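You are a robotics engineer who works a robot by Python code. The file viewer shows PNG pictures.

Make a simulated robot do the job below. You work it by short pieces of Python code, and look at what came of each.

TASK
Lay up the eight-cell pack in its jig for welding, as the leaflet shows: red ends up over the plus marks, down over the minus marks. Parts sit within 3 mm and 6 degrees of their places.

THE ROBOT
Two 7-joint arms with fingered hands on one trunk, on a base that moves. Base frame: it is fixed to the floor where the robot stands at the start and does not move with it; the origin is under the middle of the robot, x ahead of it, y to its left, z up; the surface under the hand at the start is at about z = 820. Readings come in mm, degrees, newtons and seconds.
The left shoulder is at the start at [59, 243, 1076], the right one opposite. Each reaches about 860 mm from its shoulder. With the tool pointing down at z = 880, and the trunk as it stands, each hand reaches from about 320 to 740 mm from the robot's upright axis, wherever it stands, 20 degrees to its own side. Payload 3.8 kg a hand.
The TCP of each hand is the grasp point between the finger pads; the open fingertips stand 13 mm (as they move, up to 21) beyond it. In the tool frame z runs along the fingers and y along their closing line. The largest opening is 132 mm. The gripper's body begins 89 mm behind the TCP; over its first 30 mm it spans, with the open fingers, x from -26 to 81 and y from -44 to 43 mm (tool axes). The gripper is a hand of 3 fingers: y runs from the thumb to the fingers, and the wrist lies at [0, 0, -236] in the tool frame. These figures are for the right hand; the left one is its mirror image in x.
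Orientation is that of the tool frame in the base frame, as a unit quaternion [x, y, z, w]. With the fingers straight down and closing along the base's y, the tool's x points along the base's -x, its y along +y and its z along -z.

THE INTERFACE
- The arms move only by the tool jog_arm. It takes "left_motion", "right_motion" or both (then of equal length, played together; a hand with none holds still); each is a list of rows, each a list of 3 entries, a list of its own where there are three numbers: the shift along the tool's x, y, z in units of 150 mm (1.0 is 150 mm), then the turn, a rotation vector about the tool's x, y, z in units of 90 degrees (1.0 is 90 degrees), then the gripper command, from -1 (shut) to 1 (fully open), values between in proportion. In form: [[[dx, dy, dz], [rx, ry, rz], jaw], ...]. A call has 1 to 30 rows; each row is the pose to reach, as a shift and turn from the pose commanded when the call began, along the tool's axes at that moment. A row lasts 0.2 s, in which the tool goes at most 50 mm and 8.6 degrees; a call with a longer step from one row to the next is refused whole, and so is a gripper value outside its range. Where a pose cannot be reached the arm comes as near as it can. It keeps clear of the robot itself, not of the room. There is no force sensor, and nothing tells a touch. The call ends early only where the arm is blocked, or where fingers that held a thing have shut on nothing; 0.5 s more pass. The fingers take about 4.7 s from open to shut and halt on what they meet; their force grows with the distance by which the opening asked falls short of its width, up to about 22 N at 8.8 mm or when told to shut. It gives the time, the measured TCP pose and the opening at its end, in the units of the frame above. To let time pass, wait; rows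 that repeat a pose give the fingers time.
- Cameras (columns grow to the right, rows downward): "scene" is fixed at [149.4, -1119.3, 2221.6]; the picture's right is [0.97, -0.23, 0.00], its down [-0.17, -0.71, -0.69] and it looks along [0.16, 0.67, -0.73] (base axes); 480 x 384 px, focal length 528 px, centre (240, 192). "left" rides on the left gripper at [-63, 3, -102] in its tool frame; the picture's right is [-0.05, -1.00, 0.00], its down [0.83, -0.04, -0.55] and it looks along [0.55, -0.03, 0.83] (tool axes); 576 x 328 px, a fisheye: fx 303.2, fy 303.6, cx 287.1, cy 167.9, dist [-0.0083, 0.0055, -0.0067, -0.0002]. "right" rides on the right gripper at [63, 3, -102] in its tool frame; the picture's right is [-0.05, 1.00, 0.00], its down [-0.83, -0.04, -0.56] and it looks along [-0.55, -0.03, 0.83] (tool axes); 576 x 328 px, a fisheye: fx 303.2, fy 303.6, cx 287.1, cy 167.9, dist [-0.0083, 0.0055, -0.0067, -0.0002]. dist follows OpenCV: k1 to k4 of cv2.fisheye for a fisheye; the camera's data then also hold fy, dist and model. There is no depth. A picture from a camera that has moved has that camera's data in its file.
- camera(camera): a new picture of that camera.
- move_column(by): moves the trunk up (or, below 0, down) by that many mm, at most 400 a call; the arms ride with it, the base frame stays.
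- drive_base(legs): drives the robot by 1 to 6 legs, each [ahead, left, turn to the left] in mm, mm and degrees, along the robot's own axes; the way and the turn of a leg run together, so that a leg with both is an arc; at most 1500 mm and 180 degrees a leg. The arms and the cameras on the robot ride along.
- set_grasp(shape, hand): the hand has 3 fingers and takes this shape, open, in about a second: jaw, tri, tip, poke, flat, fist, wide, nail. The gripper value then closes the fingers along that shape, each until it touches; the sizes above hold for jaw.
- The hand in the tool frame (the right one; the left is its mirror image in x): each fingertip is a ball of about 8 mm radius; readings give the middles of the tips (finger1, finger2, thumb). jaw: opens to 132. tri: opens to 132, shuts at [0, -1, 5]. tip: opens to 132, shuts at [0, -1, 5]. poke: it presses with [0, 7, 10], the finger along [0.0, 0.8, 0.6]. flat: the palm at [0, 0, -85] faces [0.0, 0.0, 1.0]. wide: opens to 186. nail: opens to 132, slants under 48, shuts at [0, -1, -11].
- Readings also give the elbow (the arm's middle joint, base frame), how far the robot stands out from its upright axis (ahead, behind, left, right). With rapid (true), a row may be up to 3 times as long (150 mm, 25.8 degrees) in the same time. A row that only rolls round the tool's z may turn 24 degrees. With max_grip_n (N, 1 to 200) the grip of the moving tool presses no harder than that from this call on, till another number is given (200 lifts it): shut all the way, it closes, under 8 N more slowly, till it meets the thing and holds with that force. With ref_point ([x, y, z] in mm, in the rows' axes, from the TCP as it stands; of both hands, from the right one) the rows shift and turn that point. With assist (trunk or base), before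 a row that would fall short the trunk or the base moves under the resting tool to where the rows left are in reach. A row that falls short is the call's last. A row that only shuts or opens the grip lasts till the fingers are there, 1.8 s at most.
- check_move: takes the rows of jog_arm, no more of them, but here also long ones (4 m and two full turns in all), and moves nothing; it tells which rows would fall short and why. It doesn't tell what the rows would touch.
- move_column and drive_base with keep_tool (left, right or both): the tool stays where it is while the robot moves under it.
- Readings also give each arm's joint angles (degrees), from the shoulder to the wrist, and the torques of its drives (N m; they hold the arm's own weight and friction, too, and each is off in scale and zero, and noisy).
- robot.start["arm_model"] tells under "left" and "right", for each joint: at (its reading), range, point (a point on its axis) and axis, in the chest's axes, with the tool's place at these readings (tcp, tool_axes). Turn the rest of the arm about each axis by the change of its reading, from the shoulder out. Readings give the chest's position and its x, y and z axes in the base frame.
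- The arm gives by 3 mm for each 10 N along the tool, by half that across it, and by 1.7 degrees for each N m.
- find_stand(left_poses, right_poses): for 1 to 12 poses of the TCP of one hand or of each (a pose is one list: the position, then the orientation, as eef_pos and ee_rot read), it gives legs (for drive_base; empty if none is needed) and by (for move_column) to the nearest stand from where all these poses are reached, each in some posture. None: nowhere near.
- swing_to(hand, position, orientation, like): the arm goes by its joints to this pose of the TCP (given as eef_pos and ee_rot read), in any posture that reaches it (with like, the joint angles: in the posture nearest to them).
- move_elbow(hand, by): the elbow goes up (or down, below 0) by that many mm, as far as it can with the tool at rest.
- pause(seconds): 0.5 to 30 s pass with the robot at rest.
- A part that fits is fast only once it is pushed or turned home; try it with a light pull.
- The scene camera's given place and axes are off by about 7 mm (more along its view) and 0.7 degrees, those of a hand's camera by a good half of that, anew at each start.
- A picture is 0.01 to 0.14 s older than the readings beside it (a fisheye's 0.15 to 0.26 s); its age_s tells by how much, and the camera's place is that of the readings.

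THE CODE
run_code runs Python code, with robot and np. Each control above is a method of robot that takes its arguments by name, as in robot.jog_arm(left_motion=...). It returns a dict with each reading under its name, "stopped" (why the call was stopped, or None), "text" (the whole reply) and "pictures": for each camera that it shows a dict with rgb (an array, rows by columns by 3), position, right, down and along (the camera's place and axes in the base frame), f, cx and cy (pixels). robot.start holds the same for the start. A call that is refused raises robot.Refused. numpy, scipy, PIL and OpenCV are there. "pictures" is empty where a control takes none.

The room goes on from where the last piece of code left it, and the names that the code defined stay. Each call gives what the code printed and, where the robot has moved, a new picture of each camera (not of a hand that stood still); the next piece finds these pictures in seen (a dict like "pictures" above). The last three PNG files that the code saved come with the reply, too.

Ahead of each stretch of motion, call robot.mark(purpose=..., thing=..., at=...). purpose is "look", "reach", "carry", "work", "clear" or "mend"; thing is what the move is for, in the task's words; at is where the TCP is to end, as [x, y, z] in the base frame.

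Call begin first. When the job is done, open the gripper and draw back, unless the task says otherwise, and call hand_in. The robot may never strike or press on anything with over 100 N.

Request:
begin()

```text
The code runs in /workdir/runs/start0.
t: 0.0
left_eef_pos: [393.1, 423.0, 1117.8]
left_ee_rot: [-0.001, 1.0, 0.0, 0.0]
left_grip_width: 132.1
left_shape: jaw
left_fingertips: [[-11.9, 74.2, 5.3], [12.4, 74.5, 5.1], [-0.4, -74.9, 4.2]]
left_joint angles: [8.8, 117.7, 45.6, 92.7, -61.0, 112.5, -64.1]
left_joint torques: [7.0, 7.02, 6.96, -3.77, -0.1, 0.03, 0.07]
left_elbow: [140.1, 518.4, 1226.4]
right_eef_pos: [371.8, 17.4, 1111.2]
right_ee_rot: [0.0, 1.0, -0.001, 0.001]
right_grip_width: 131.8
right_shape: jaw
right_fingertips: [[12.5, 74.4, 3.3], [-11.9, 74.2, 5.8], [-0.2, -74.9, 3.7]]
right_joint angles: [130.2, 36.2, -49.9, 97.3, 113.3, -115.2, 9.4]
right_joint torques: [14.75, 4.06, 6.25, -1.72, 0.15, -0.01, 0.3]
right_elbow: [382.5, -249.8, 1211.7]
trunk travel left (down, up): [-386.0, 95.0]
robot x, y, heading: [1.2, -5.3, -0.0]
stands out: [481.0, 280.0, 591.0, 315.0]
chest position: [38.3, -1.0, 1087.2]
chest axes: [[0.9022, 0.0, -0.4313], [0.0, 1.0, 0.0], [0.4313, 0.0, 0.9022]]
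at 0 s; pictures: scene, right, left
```

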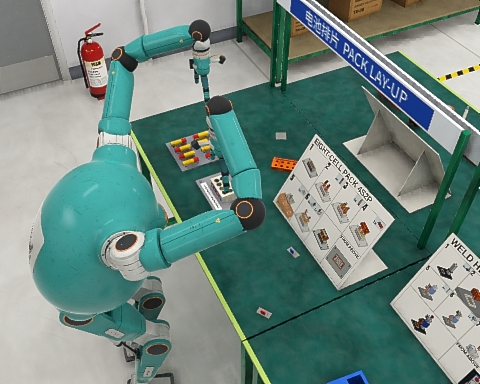

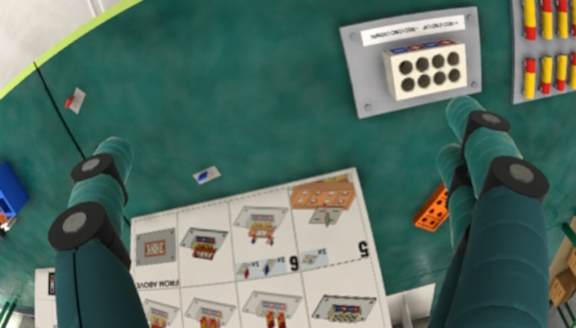

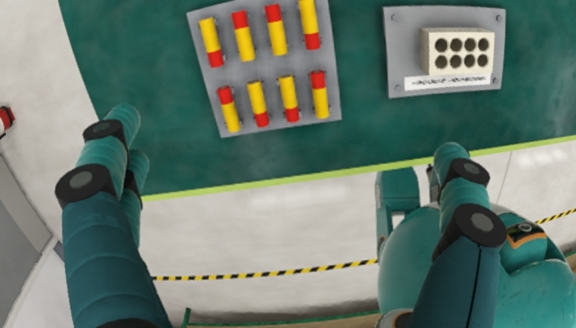

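```python
from PIL import Image
import cv2
print(robot.start.keys())
P=robot.start['pictures']
for k,p in P.items():
    print(k,{a:(b if a!='rgb' else b.shape) for a,b in p.items()})
def up(img,s,box=None):
    im=Image.fromarray(img)
    if box: im=im.crop(box)
    return im.resize((int(im.width*s),int(im.height*s)),Image.LANCZOS)
up(P['scene']['rgb'],5,(150,100,420,330)).save('a.png')
up(P['right']['rgb'],3).rotate(180).save('b.png')
up(P['left']['rgb'],3).save('c.png')
print(robot.start['arm_model'])
```

```text
dict_keys(['stopped', 'text', 't', 'left_eef_pos', 'left_ee_rot', 'left_grip_width', 'left_shape', 'left_fingertips', 'left_joint angles', 'left_joint torques', 'left_elbow', 'right_eef_pos', 'right_ee_rot', 'right_grip_width', 'right_shape', 'right_fingertips', 'right_joint angles', 'right_joint torques', 'right_elbow', 'trunk travel left (down, up)', 'robot x, y, heading', 'stands out', 'chest position', 'chest axes', 'pictures', 'arm_model'])
scene {'position': array([  149.4, -1119.3,  2221.6]), 'right': array([ 0.9726, -0.2324,  0.    ]), 'down': array([-0.1686, -0.7055, -0.6884]), 'along': array([ 0.16  ,  0.6696, -0.7253]), 'f': 527.5, 'cx': 240.0, 'cy': 192.0, 'age_s': 0.036, 'rgb': (384, 480, 3)}
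right {'position': array([ 307.6,   19.5, 1214. ]), 'right': array([5.210e-02, 9.986e-01, 7.000e-04]), 'down': array([ 0.8301, -0.0437,  0.556 ]), 'along': array([ 0.5553, -0.0284, -0.8312]), 'f': 303.2, 'cx': 287.1, 'cy': 167.9, 'fy': 303.6, 'dist': array([-0.0083,  0.0055, -0.0067, -0.0002]), 'model': 'fisheye', 'age_s': 0.226, 'rgb': (328, 576, 3)}
left {'position': array([ 456.9,  427.8, 1219.3]), 'right': array([ 5.470e-02, -9.985e-01, -1.000e-04]), 'down': array([-0.831 , -0.0456,  0.5544]), 'along': array([-0.5536, -0.0303, -0.8323]), 'f': 303.2, 'cx': 287.1, 'cy': 167.9, 'fy': 303.6, 'dist': array([-0.0083,  0.0055, -0.0067, -0.0002]), 'model': 'fisheye', 'age_s': 0.198, 'rgb': (328, 576, 3)}
{'left': {'at': [8.78, 117.68, 45.63, 92.67, -61.03, 112.55, -64.12], 'range': [[-66.0, 170.0], [-23.0, 147.0], [-147.0, 147.0], [2.0, 144.0], [-164.0, 164.0], [-115.0, 115.0], [-172.0, 172.0]], 'point': [[20.0, 173.9, 0.0], [23.1, 242.8, 0.2], [20.4, 328.6, 45.0], [31.4, 517.9, 170.8], [87.1, 505.3, 252.6], [205.3, 423.9, 395.3], [229.1, 423.9, 345.7]], 'axis': [[0.0, -0.9553, -0.2955], [0.9883, -0.0451, 0.1459], [0.0278, -0.8862, -0.4624], [0.8115, 0.2901, -0.5072], [-0.5844, 0.4021, -0.7049], [0.3926, 0.9003, 0.1881], [-0.4318, -0.0001, 0.902]], 'slides': [False, False, False, False, False, False, False], 'tcp': [307.4, 423.9, 182.1], 'tool_axes': [[-0.902, -0.0013, -0.4318], [-0.0013, 1.0, -0.0004], [0.4318, 0.0001, -0.902]]}, 'right': {'at': [130.24, 36.15, -49.88, 97.27, 113.33, -115.17, 9.37], 'range': [[-66.0, 170.0], [-23.0, 147.0], [-147.0, 147.0], [2.0, 144.0], [-164.0, 164.0], [-115.0, 115.0], [-172.0, 172.0]], 'point': [[20.0, -173.9, 0.0], [35.6, -233.0, 32.1], [105.4, -245.6, 97.8], [261.6, -248.7, 263.3], [251.9, -164.2, 315.3], [187.9, 16.5, 380.1], [211.6,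 16.5, 330.4]], 'axis': [[0.0, -0.9553, 0.2955], [0.646, -0.2256, -0.7293], [0.722, -0.1299, 0.6796], [-0.6538, -0.4496, 0.6086], [-0.3161, 0.8931, 0.3202], [0.8902, 0.1625, 0.4256], [0.4313, 0.0, -0.9022]], 'slides': [False, False, False, False, False, False, False], 'tcp': [289.8, 16.5, 166.8], 'tool_axes': [[-0.9022, 0.0002, -0.4313], [0.0002, 1.0, 0.0001], [0.4313, 0.0, -0.9022]]}}
at 0 s; pictures: a.png, b.png, c.png
```

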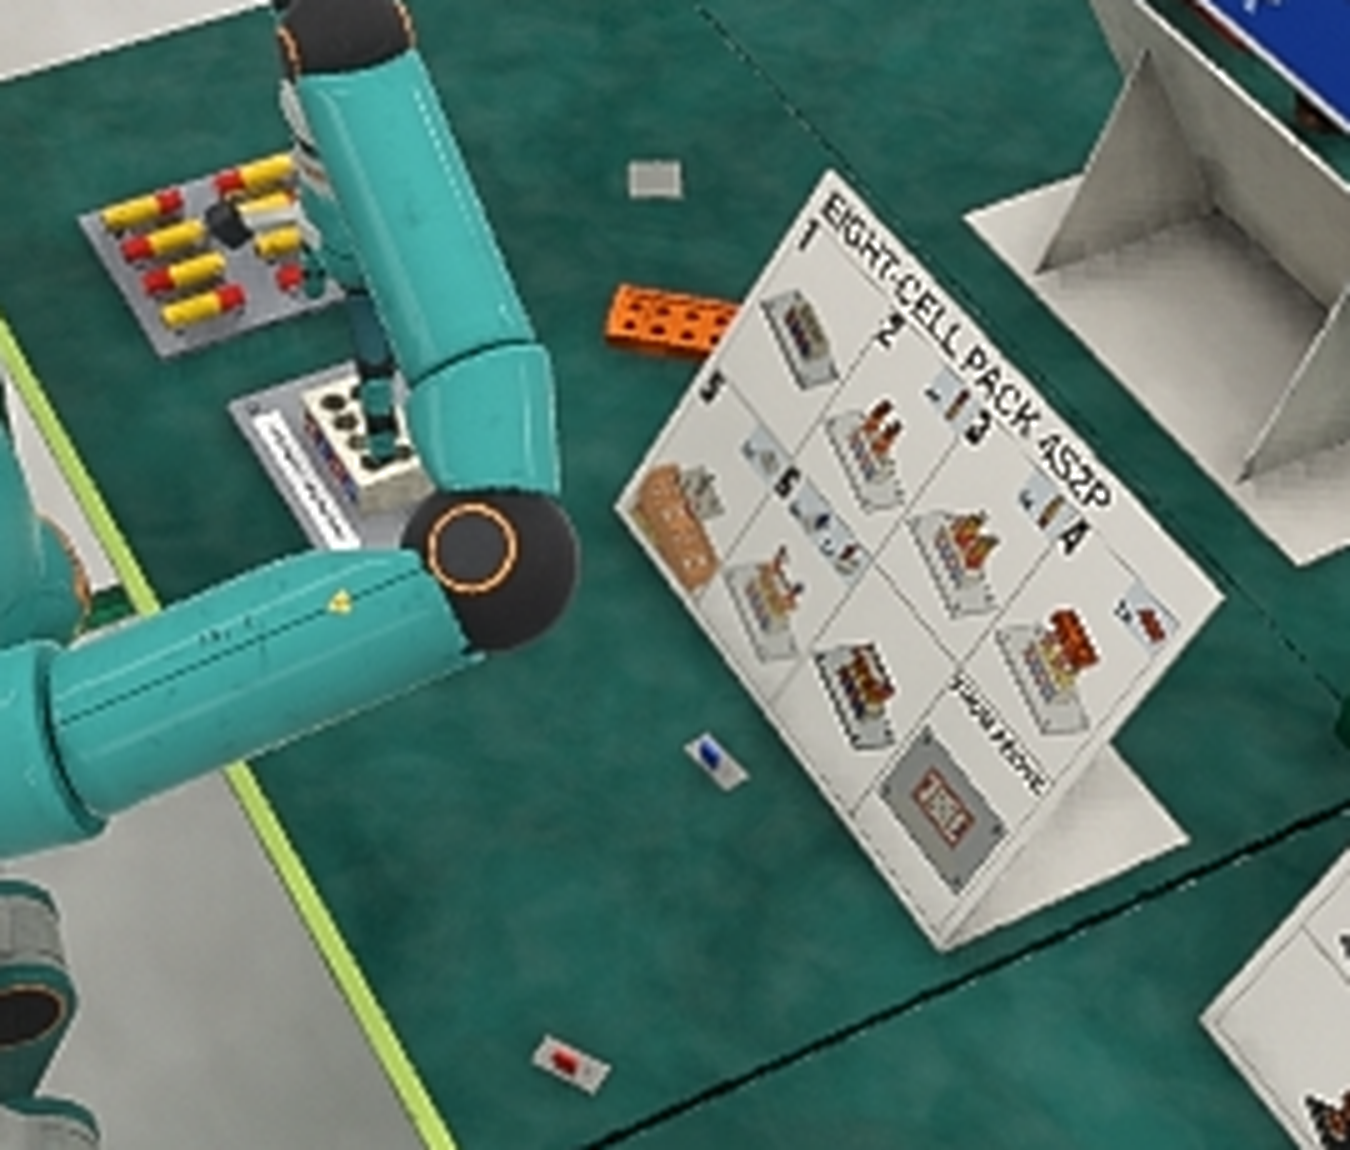

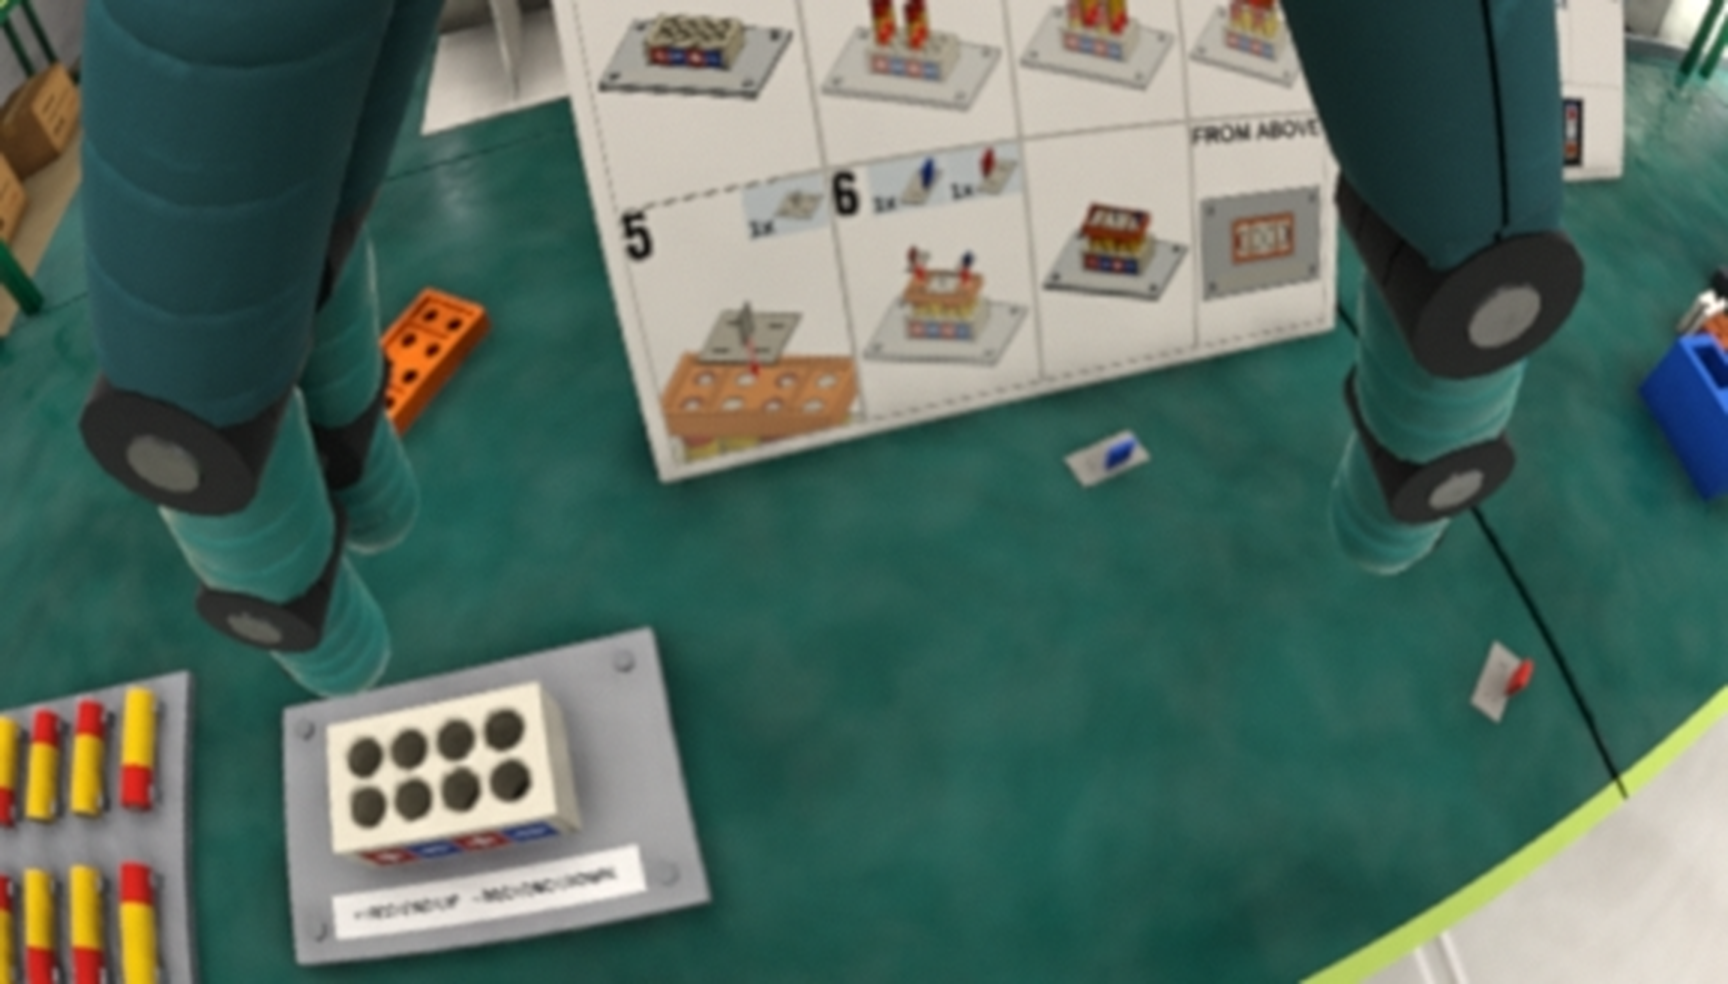

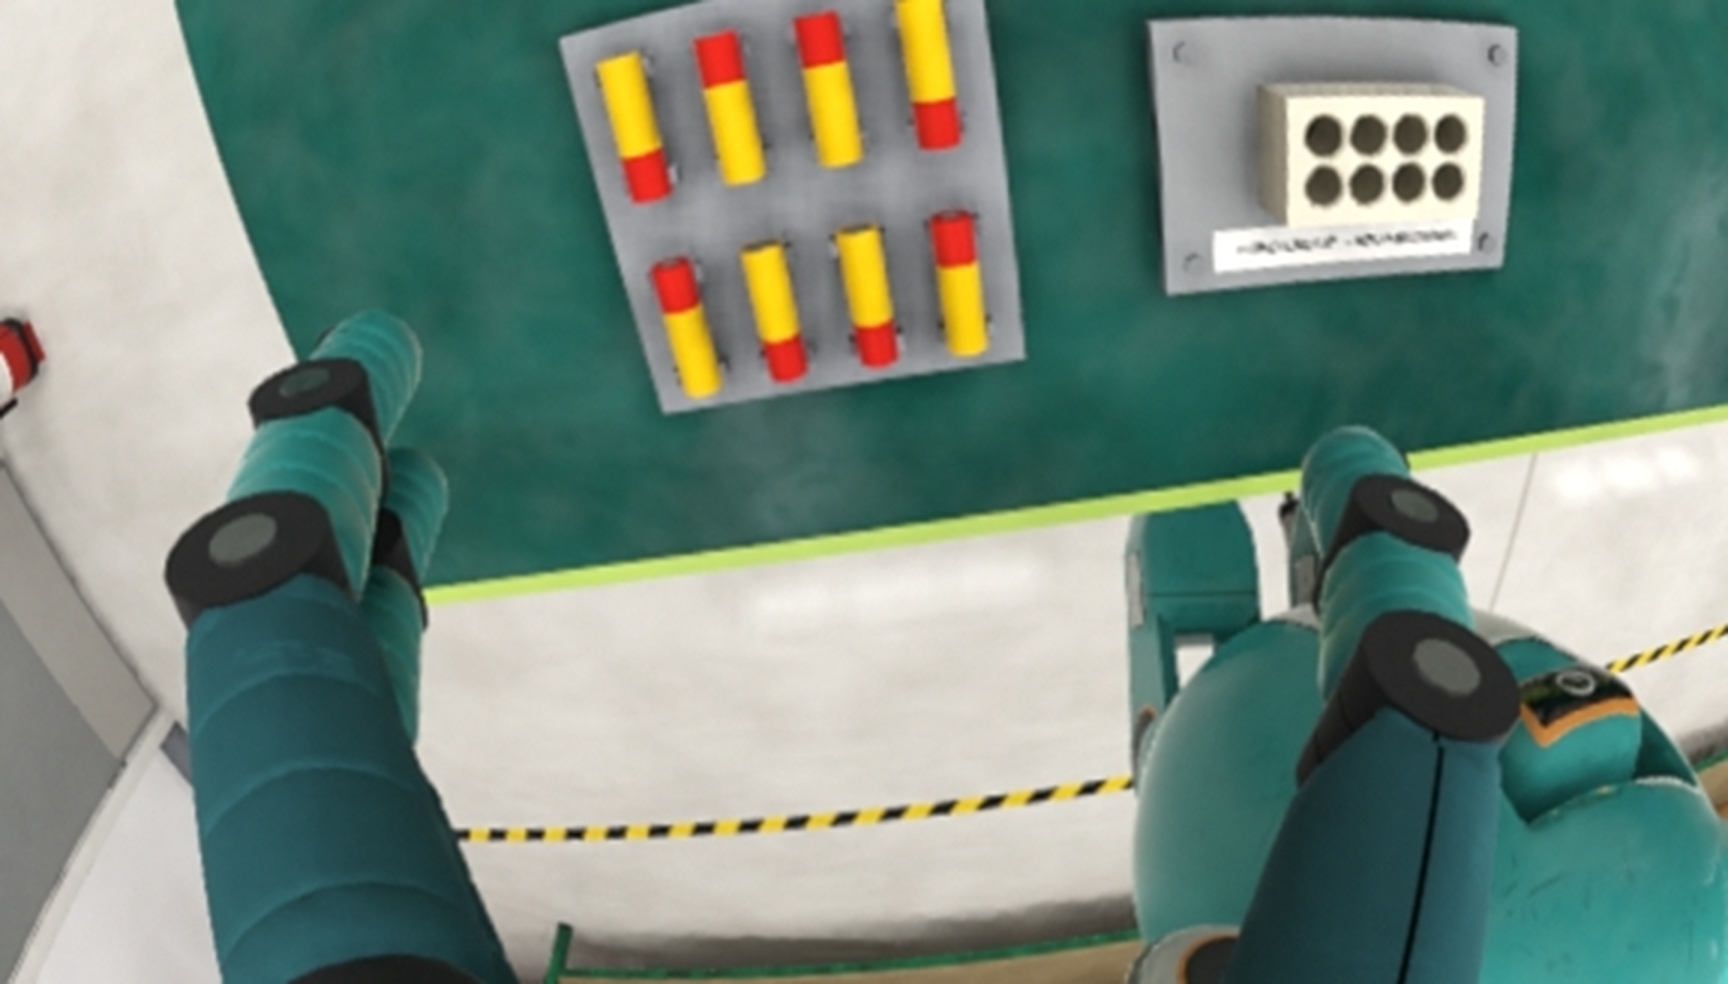

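```python
from scipy.spatial.transform import Rotation as Rot, Slerp
from scipy.optimize import least_squares
def grab(cam,n=4):
    ps=[robot.camera(camera=cam)['pictures'][cam] for _ in range(n)]
    p=dict(ps[-1]); p['rgb']=np.mean([q['rgb'].astype(float) for q in ps],0).round().astype(np.uint8)
    for k in ('position','right','down','along'): p[k]=np.mean([q[k] for q in ps],0)
    return p
def Rcam(p):
    M=np.array([p['right'],p['down'],p['along']]).T
    u,s,vt=np.linalg.svd(M); return u@vt
def proj(p,X):
    X=np.asarray(X,float); c=(X-p['position'])@Rcam(p)
    if p.get('model')=='fisheye':
        r=np.hypot(c[...,0],c[...,1]); th=np.arctan2(r,c[...,2]); k=p['dist']
        td=th*(1+k[0]*th**2+k[1]*th**4+k[2]*th**6+k[3]*th**8)
        s=td/np.maximum(r,1e-9)
        return np.stack([p['cx']+p['f']*s*c[...,0],p['cy']+p['fy']*s*c[...,1]],-1)
    return np.stack([p['cx']+p['f']*c[...,0]/c[...,2],p['cy']+p['f']*c[...,1]/c[...,2]],-1)
def ray(p,uv):
    uv=np.asarray(uv,float)
    if p.get('model')=='fisheye':
        x=(uv[...,0]-p['cx'])/p['f']; y=(uv[...,1]-p['cy'])/p['fy']; td=np.hypot(x,y); th=td.copy(); k=p['dist']
        for _ in range(12): th=td/(1+k[0]*th**2+k[1]*th**4+k[2]*th**6+k[3]*th**8)
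        s=np.sin(th)/np.maximum(td,1e-9); c=np.stack([x*s,y*s,np.cos(th)],-1)
    else:
        c=np.stack([(uv[...,0]-p['cx'])/p['f'],(uv[...,1]-p['cy'])/p['f'],np.ones(uv.shape[:-1])],-1); c=c/np.linalg.norm(c,axis=-1,keepdims=True)
    return c@Rcam(p).T
def onz(p,uv,z):
    d=ray(p,uv); t=(z-p['position'][2])/d[...,2]; return p['position']+d*t[...,None]
def tri(obs):
    A=np.zeros((3,3));b=np.zeros(3)
    for p,uv in obs:
        d=ray(p,uv); M=np.eye(3)-np.outer(d,d); A+=M; b+=M@p['position']
    X=np.linalg.solve(A,b); return X,[np.round(proj(p,X)-uv,1) for p,uv in obs]
def rect(p,O,U,V,w,h,s):
    # plane picture: origin O, U to the right, V downward, s px/mm
    a,b=np.meshgrid(np.arange(int(w*s))/s,np.arange(int(h*s))/s)
    X=np.array(O)+a[...,None]*np.array(U)+b[...,None]*np.array(V)
    uv=proj(p,X).astype(np.float32)
    return cv2.remap(p['rgb'],uv[...,0],uv[...,1],cv2.INTER_CUBIC)
def top(p,x0,x1,y0,y1,z,s,grid=20):
    im=rect(p,[x1,y1,z],[0,-1,0],[-1,0,0],y1-y0,x1-x0,s).copy()
    if grid:
        for x in range(int(np.ceil(x0/grid)*grid),int(x1)+1,grid):
            r=int((x1-x)*s); cv2.line(im,(0,r),(12,r),(255,255,255),1); cv2.putText(im,str(x),(14,r+4),0,0.4,(255,255,255),1)
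            for y in range(int(np.ceil(y0/grid)*grid),int(y1)+1,grid):
                cv2.circle(im,(int((y1-y)*s),r),1,(255,0,255),-1)
        for y in range(int(np.ceil(y0/grid)*grid),int(y1)+1,grid):
            c=int((y1-y)*s); cv2.line(im,(c,0),(c,12),(255,255,255),1); cv2.putText(im,str(y),(c-12,24),0,0.4,(255,255,255),1)
    return im
def sv(im,n): (im if isinstance(im,Image.Image) else Image.fromarray(im)).save(n)
S0=grab('scene',10);R0=grab('right',8);L0=grab('left',8)
sv(top(L0,250,520,50,540,830,3),'a.png')
sv(top(R0,250,700,-450,380,820,2,50),'b.png')
sv(top(S0,250,800,-450,560,820,1.7,50),'c.png')
```

```text
at 0 s; pictures: a.png, b.png, c.png
```

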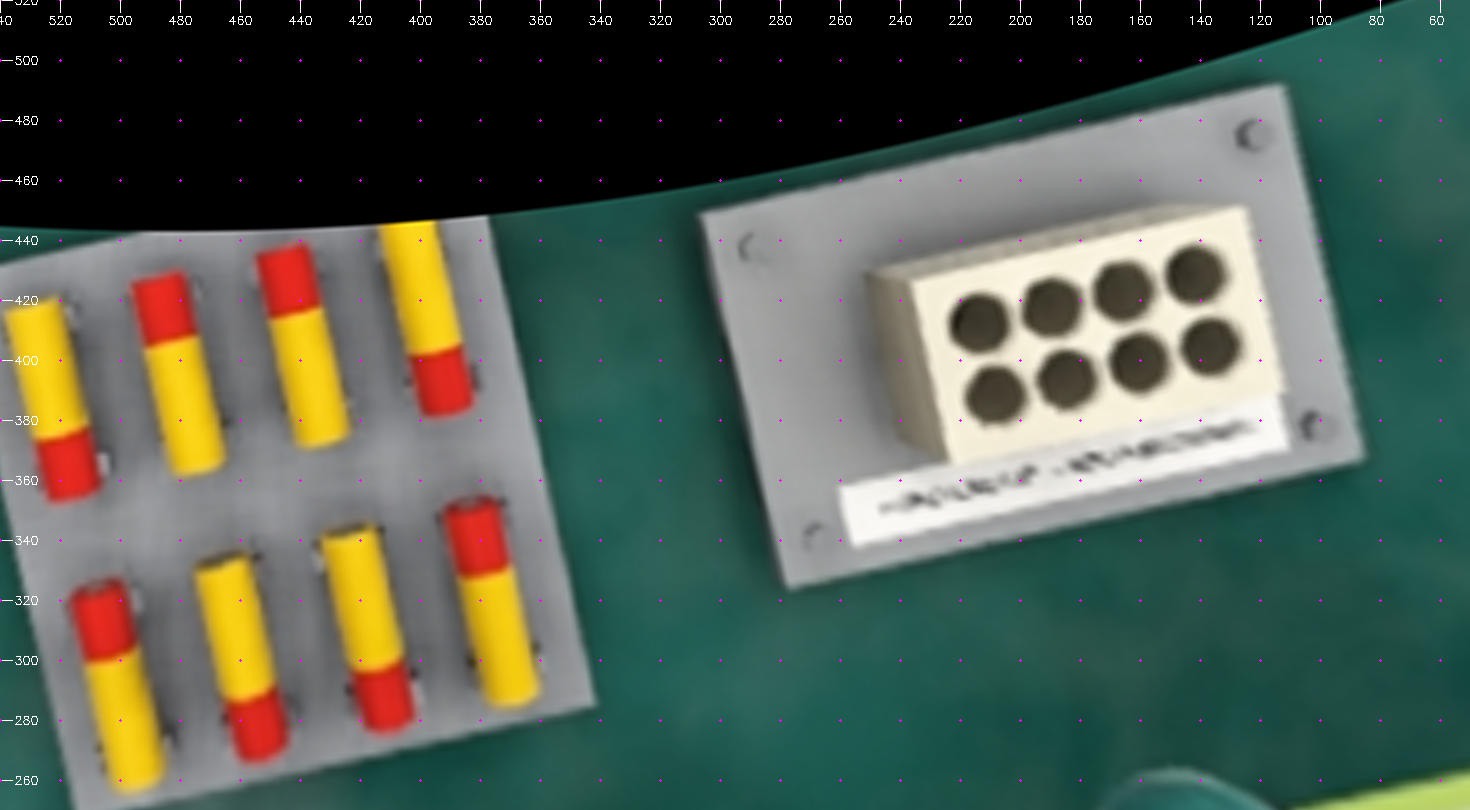

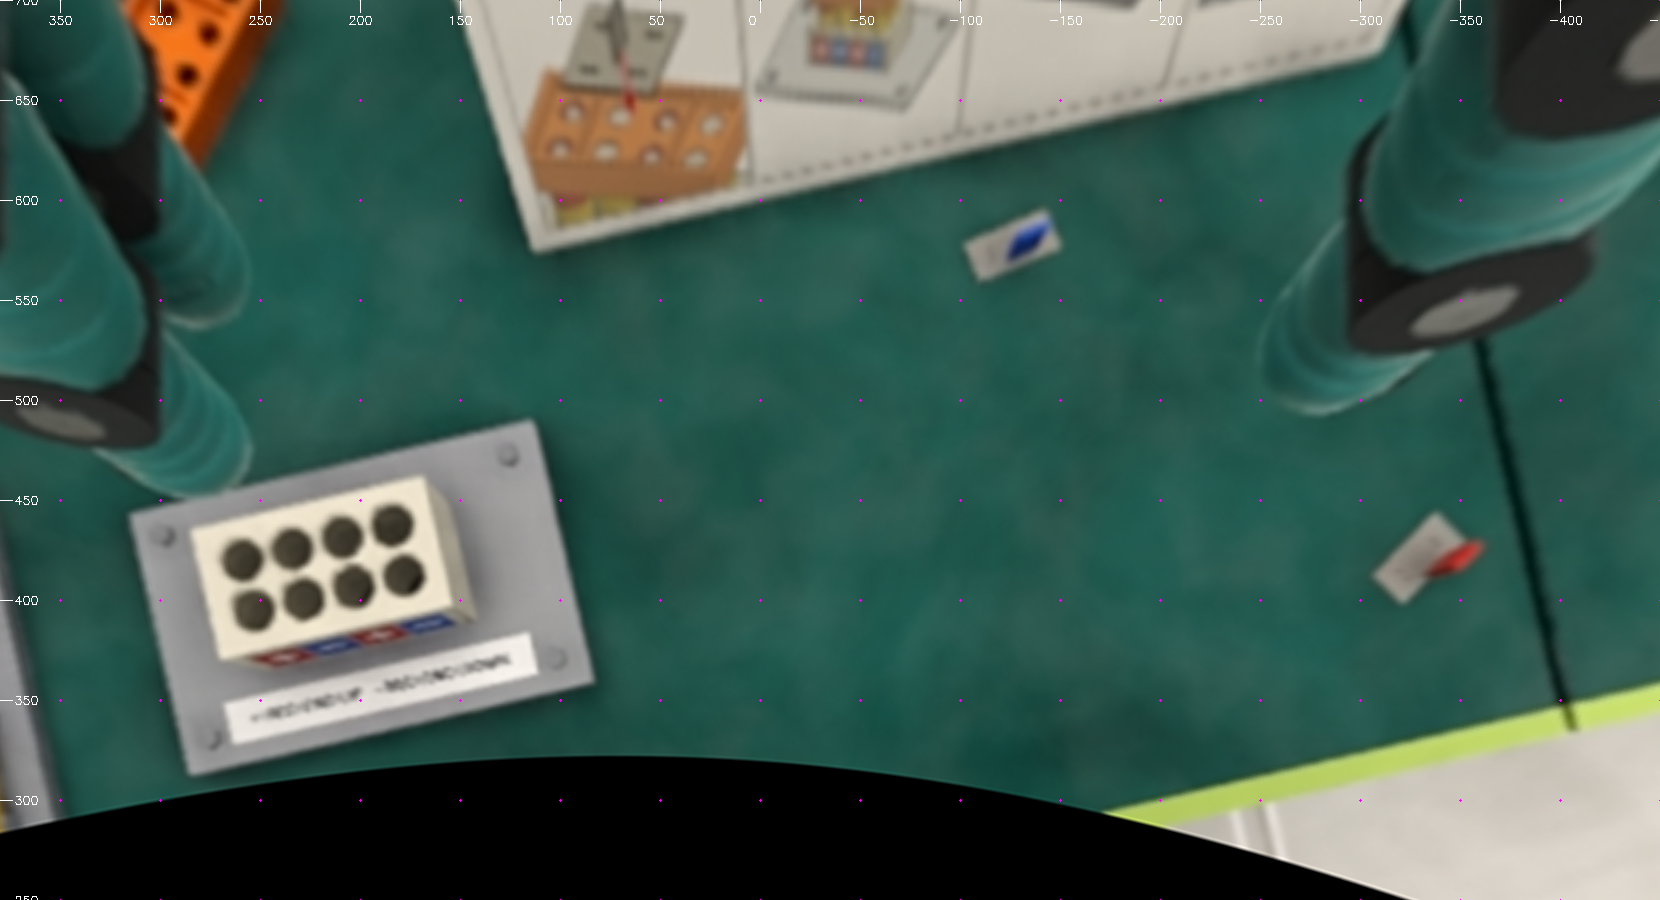

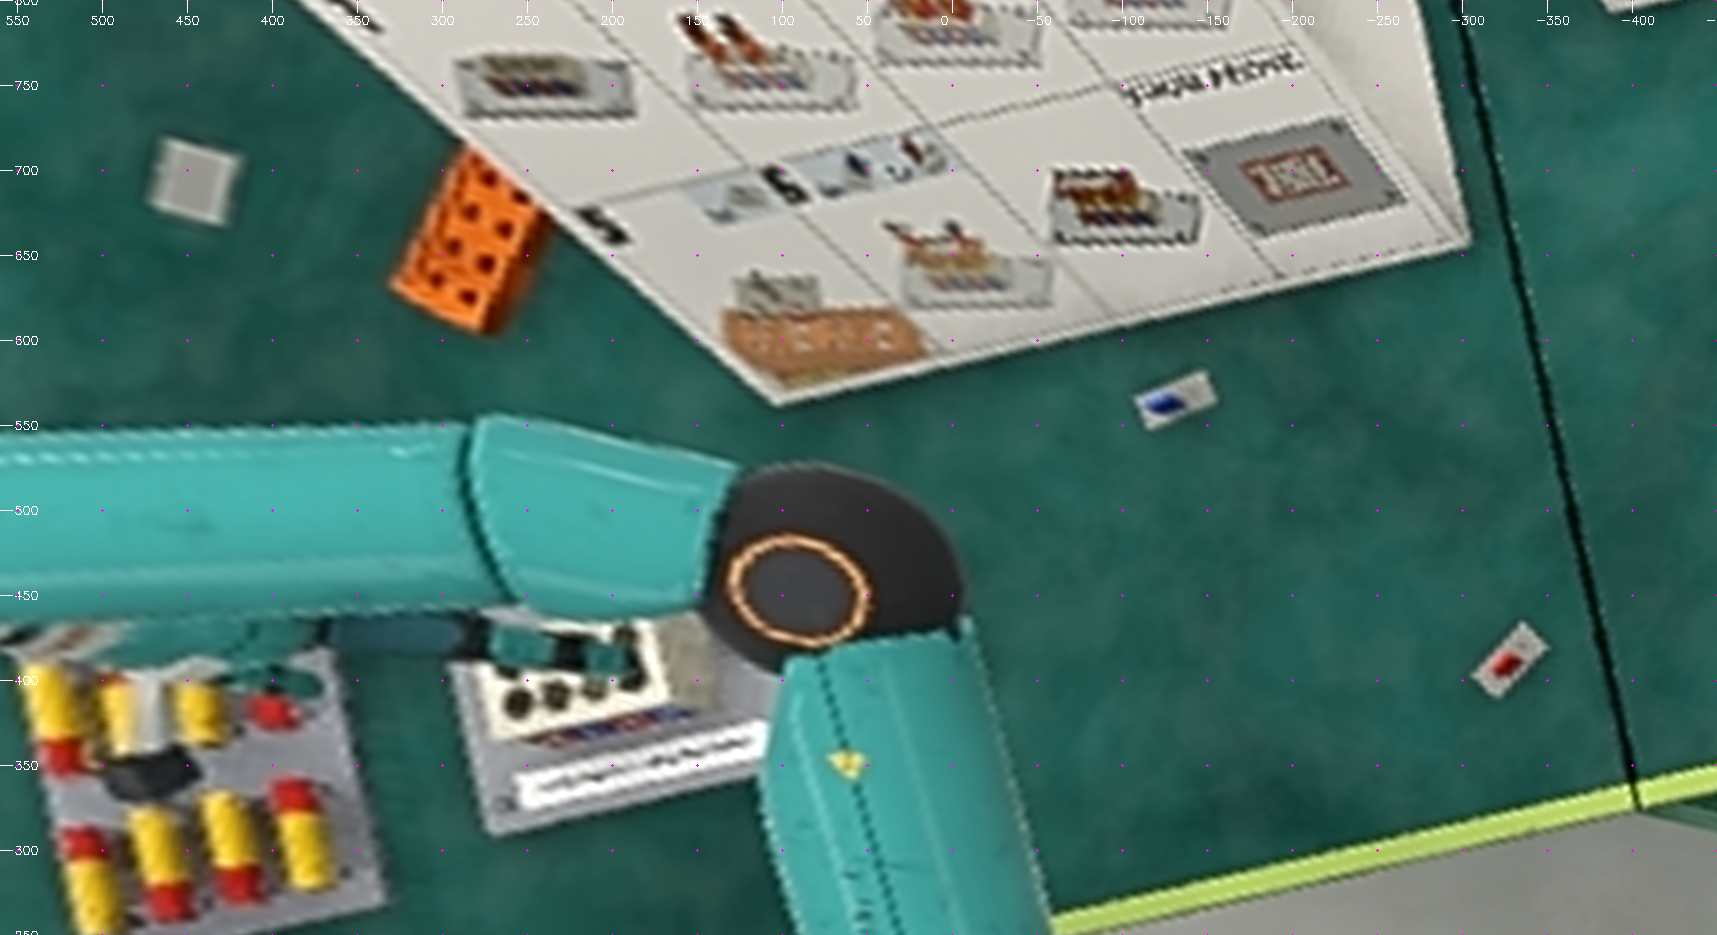

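```python
np.set_printoptions(precision=2,suppress=True,linewidth=160)
BL=onz(S0,[272.6,201.0],820);BR=onz(S0,[338.2,289.6],820)
U=(BR-BL)/np.linalg.norm(BR-BL); print(BL,BR,np.linalg.norm(BR-BL),U)
def onplane(p,uv,O,n):
    d=ray(p,uv); t=((O-p['position'])@n)/(d@n); return p['position']+d*t
TL=onplane(S0,[316.2,133.6],BL,U);TR=onplane(S0,[394.4,219],BR,U);print(TL,TR)
V=(BL-TL); H=np.linalg.norm(V); V/=H; print(H,V)
sv(rect(S0,TL-10*U-10*V,U,V,445,H+20,3.5),'a.png')
sv(rect(R0,TL-10*U-10*V+[6,8,0],U,V,445,H+20,3.8),'b.png')
# holes
def holes(p,box,thr=110):
    g=p['rgb'][box[1]:box[3],box[0]:box[2]].astype(float)[...,0]
    g=cv2.resize(g,None,fx=8,fy=8,interpolation=cv2.INTER_CUBIC)
    m=(g<thr).astype(np.uint8); n,l,st,c=cv2.connectedComponentsWithStats(m)
    out=[]
    for i in range(1,n):
        x,y,w,h,a=st[i]
        if x>0 and y>0 and x+w<m.shape[1] and y+h<m.shape[0] and a>40*64: out.append([(c[i][0]+.5)/8-.5+box[0],(c[i][1]+.5)/8-.5+box[1],a/64])
    return np.array(out)
hl=holes(L0,(425,28,498,78),150);hr=holes(R0,(385,45,470,102),150)
print(hl,hr)
```

```text
[562.47 103.74 820.  ] [ 658.73 -304.39  820.  ] 419.32114091591956 [ 0.23 -0.97  0.  ]
[ 711.76  138.95 1077.86] [ 804.33 -270.04 1079.26]
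300.0289813063036 [-0.5  -0.12 -0.86]
[[440.84  44.85 138.77]
 [455.71  44.54 127.61]
 [469.58  44.33 119.27]
 [482.87  44.23 106.56]
 [469.07  60.3  113.06]
 [482.07  59.99 100.55]
 [455.2   60.91 118.98]
 [440.77  61.59 126.19]] [[452.67  58.47 131.88]
 [437.65  61.01 139.95]
 [421.76  64.11 153.67]
 [405.3   67.18 153.33]
 [453.67  74.88 124.98]
 [439.03  77.65 131.09]
 [423.58  80.73 138.7 ]
 [407.55  84.14 149.83]]
at 0 s; pictures: a.png, b.png
```

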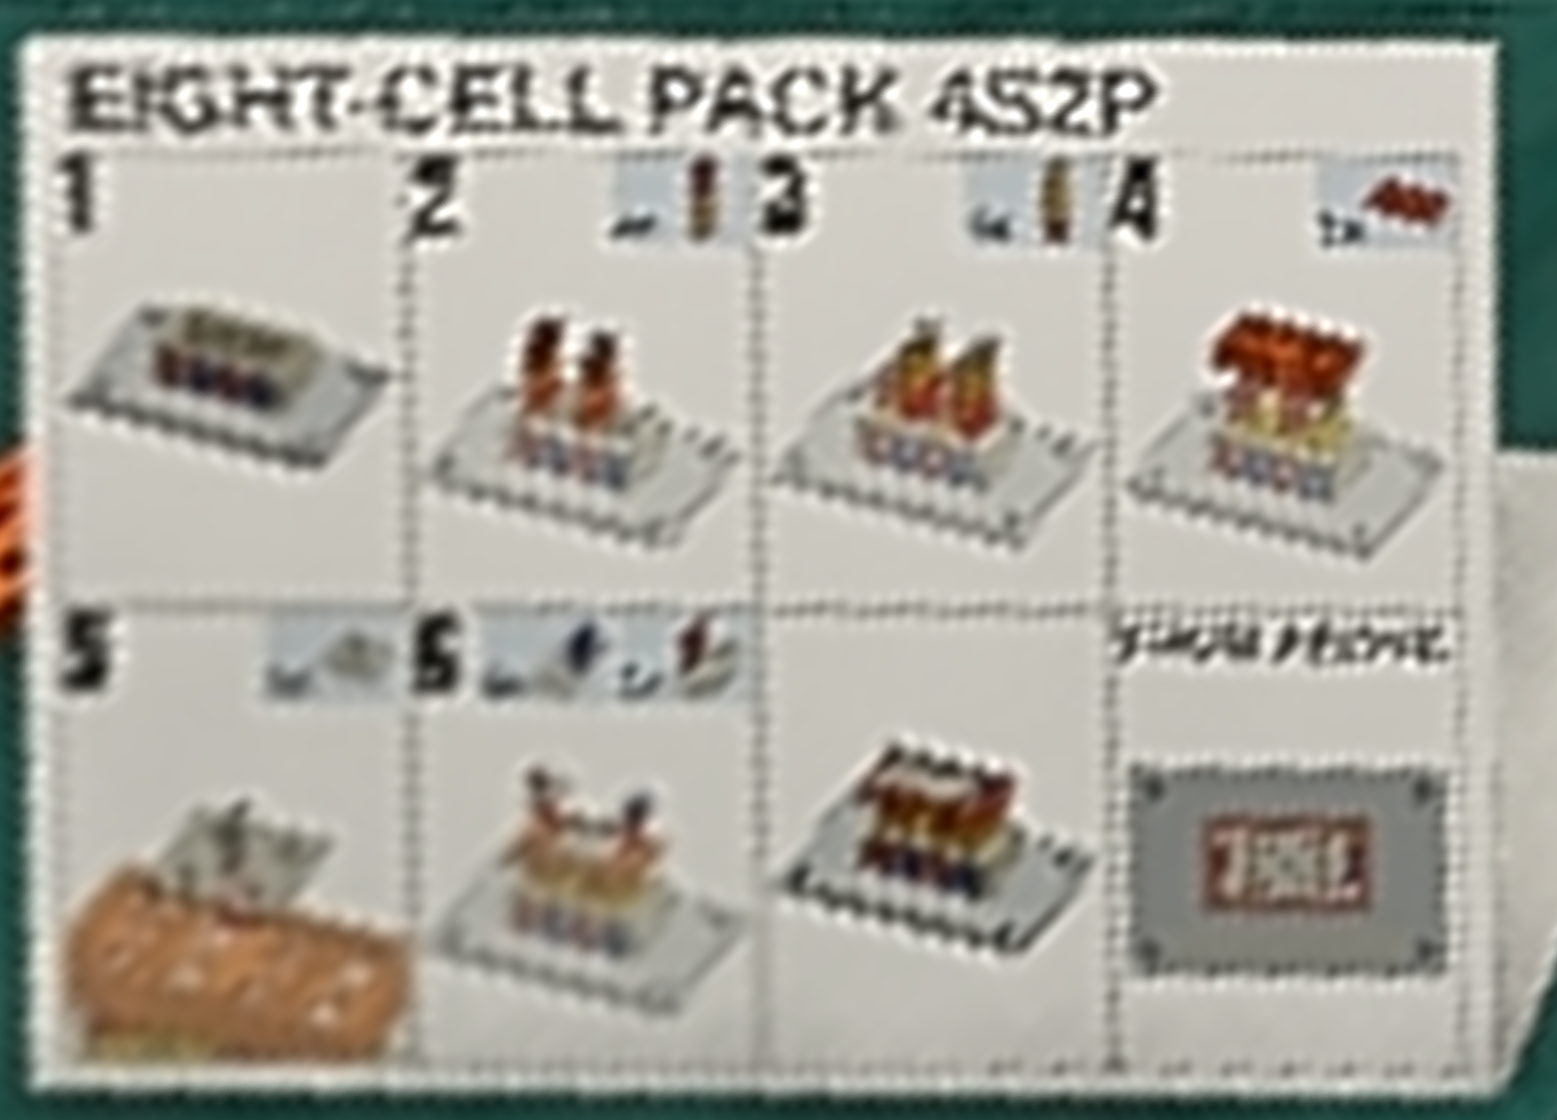

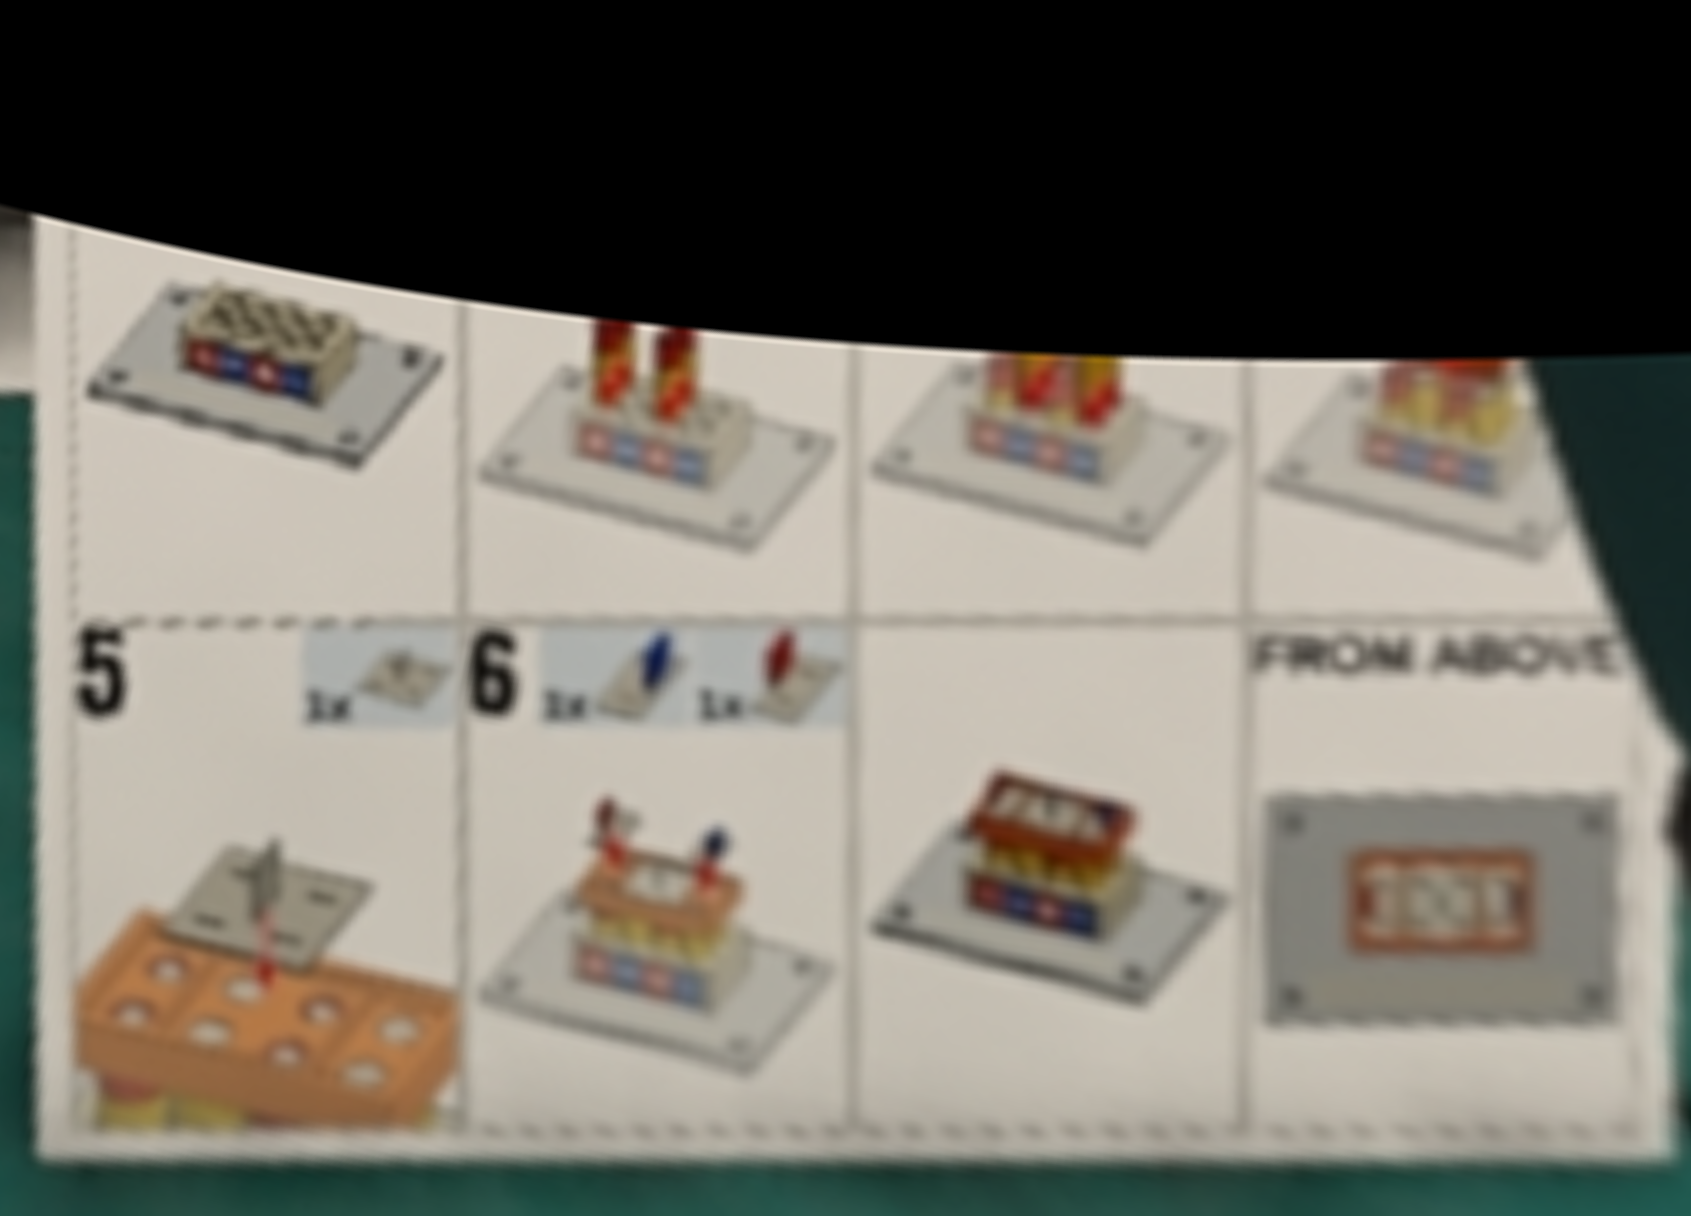

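```python
# order: far row col1..4 (col1 = left), near row col1..4
HL=hl[[0,1,2,3,7,6,5-1,5],:2]; HR=hr[[4,5,6,7,0,1,2,3],:2]
Hs=[]
for a,b in zip(HL,HR):
    X,e=tri([(L0,a),(R0,b)]); Hs.append(X); print(X,e)
Hs=np.array(Hs); print(np.linalg.norm(np.diff(Hs,axis=0),axis=1),np.linalg.norm(Hs[:4]-Hs[4:],axis=1),Hs.mean(0))
def zoom(p,box,s,name=None,marks=(),step=10):
    im=np.array(up(p['rgb'] if isinstance(p,dict) else p,s,box)).copy()
    for x in range((box[0]//step+1)*step,box[2],step):
        c=int((x-box[0]+.5)*s); cv2.line(im,(c,0),(c,8),(255,255,255),1); cv2.putText(im,str(x),(c-12,20),0,0.4,(255,255,255),1)
    for y in range((box[1]//step+1)*step,box[3],step):
        c=int((y-box[1]+.5)*s); cv2.line(im,(0,c),(8,c),(255,255,255),1); cv2.putText(im,str(y),(10,c+4),0,0.4,(255,255,255),1)
    for m in marks:
        m=np.atleast_2d(m); q=((m-np.array(box[:2])+.5)*s).astype(np.int32)
        if len(q)==1: cv2.drawMarker(im,tuple(int(v) for v in q[0]),(255,0,255),0,10)
        else: cv2.polylines(im,[q],False,(255,0,255),1)
    if name: sv(im,name)
    return im
zoom(R0,(330,0,576,130),7,'a.png');zoom(L0,(175,0,355,145),8,'b.png');zoom(S0,(155,115,305,215),10,'c.png');
```

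```text
[412.06 232.38 861.31] [array([-1.5,  2.6]), array([-1.1,  2.7])]
[417.04 210.3  861.37] [array([-1.5,  2.4]), array([-1.1,  2.7])]
[422.17 188.24 860.93] [array([-1.4,  2.2]), array([-1. ,  2.6])]
[427.42 166.06 860.69] [array([-1.4,  2. ]), array([-0.9,  2.5])]
[389.86 227.28 861.15] [array([-1.5,  2.7]), array([-1.2,  2.9])]
[394.87 205.28 860.86] [array([-1.5,  2.5]), array([-1.2,  2.9])]
[400.19 183.03 860.57] [array([-1.4,  2.3]), array([-1.1,  2.8])]
[405.2  160.81 860.12] [array([-1.4,  2.1]), array([-1. ,  2.7])]
[22.64 22.65 22.79 71.82 22.56 22.88 22.78] [22.78 22.74 22.58 22.84] [408.6  196.67 860.88]
at 0 s; pictures: a.png, b.png, c.png
```

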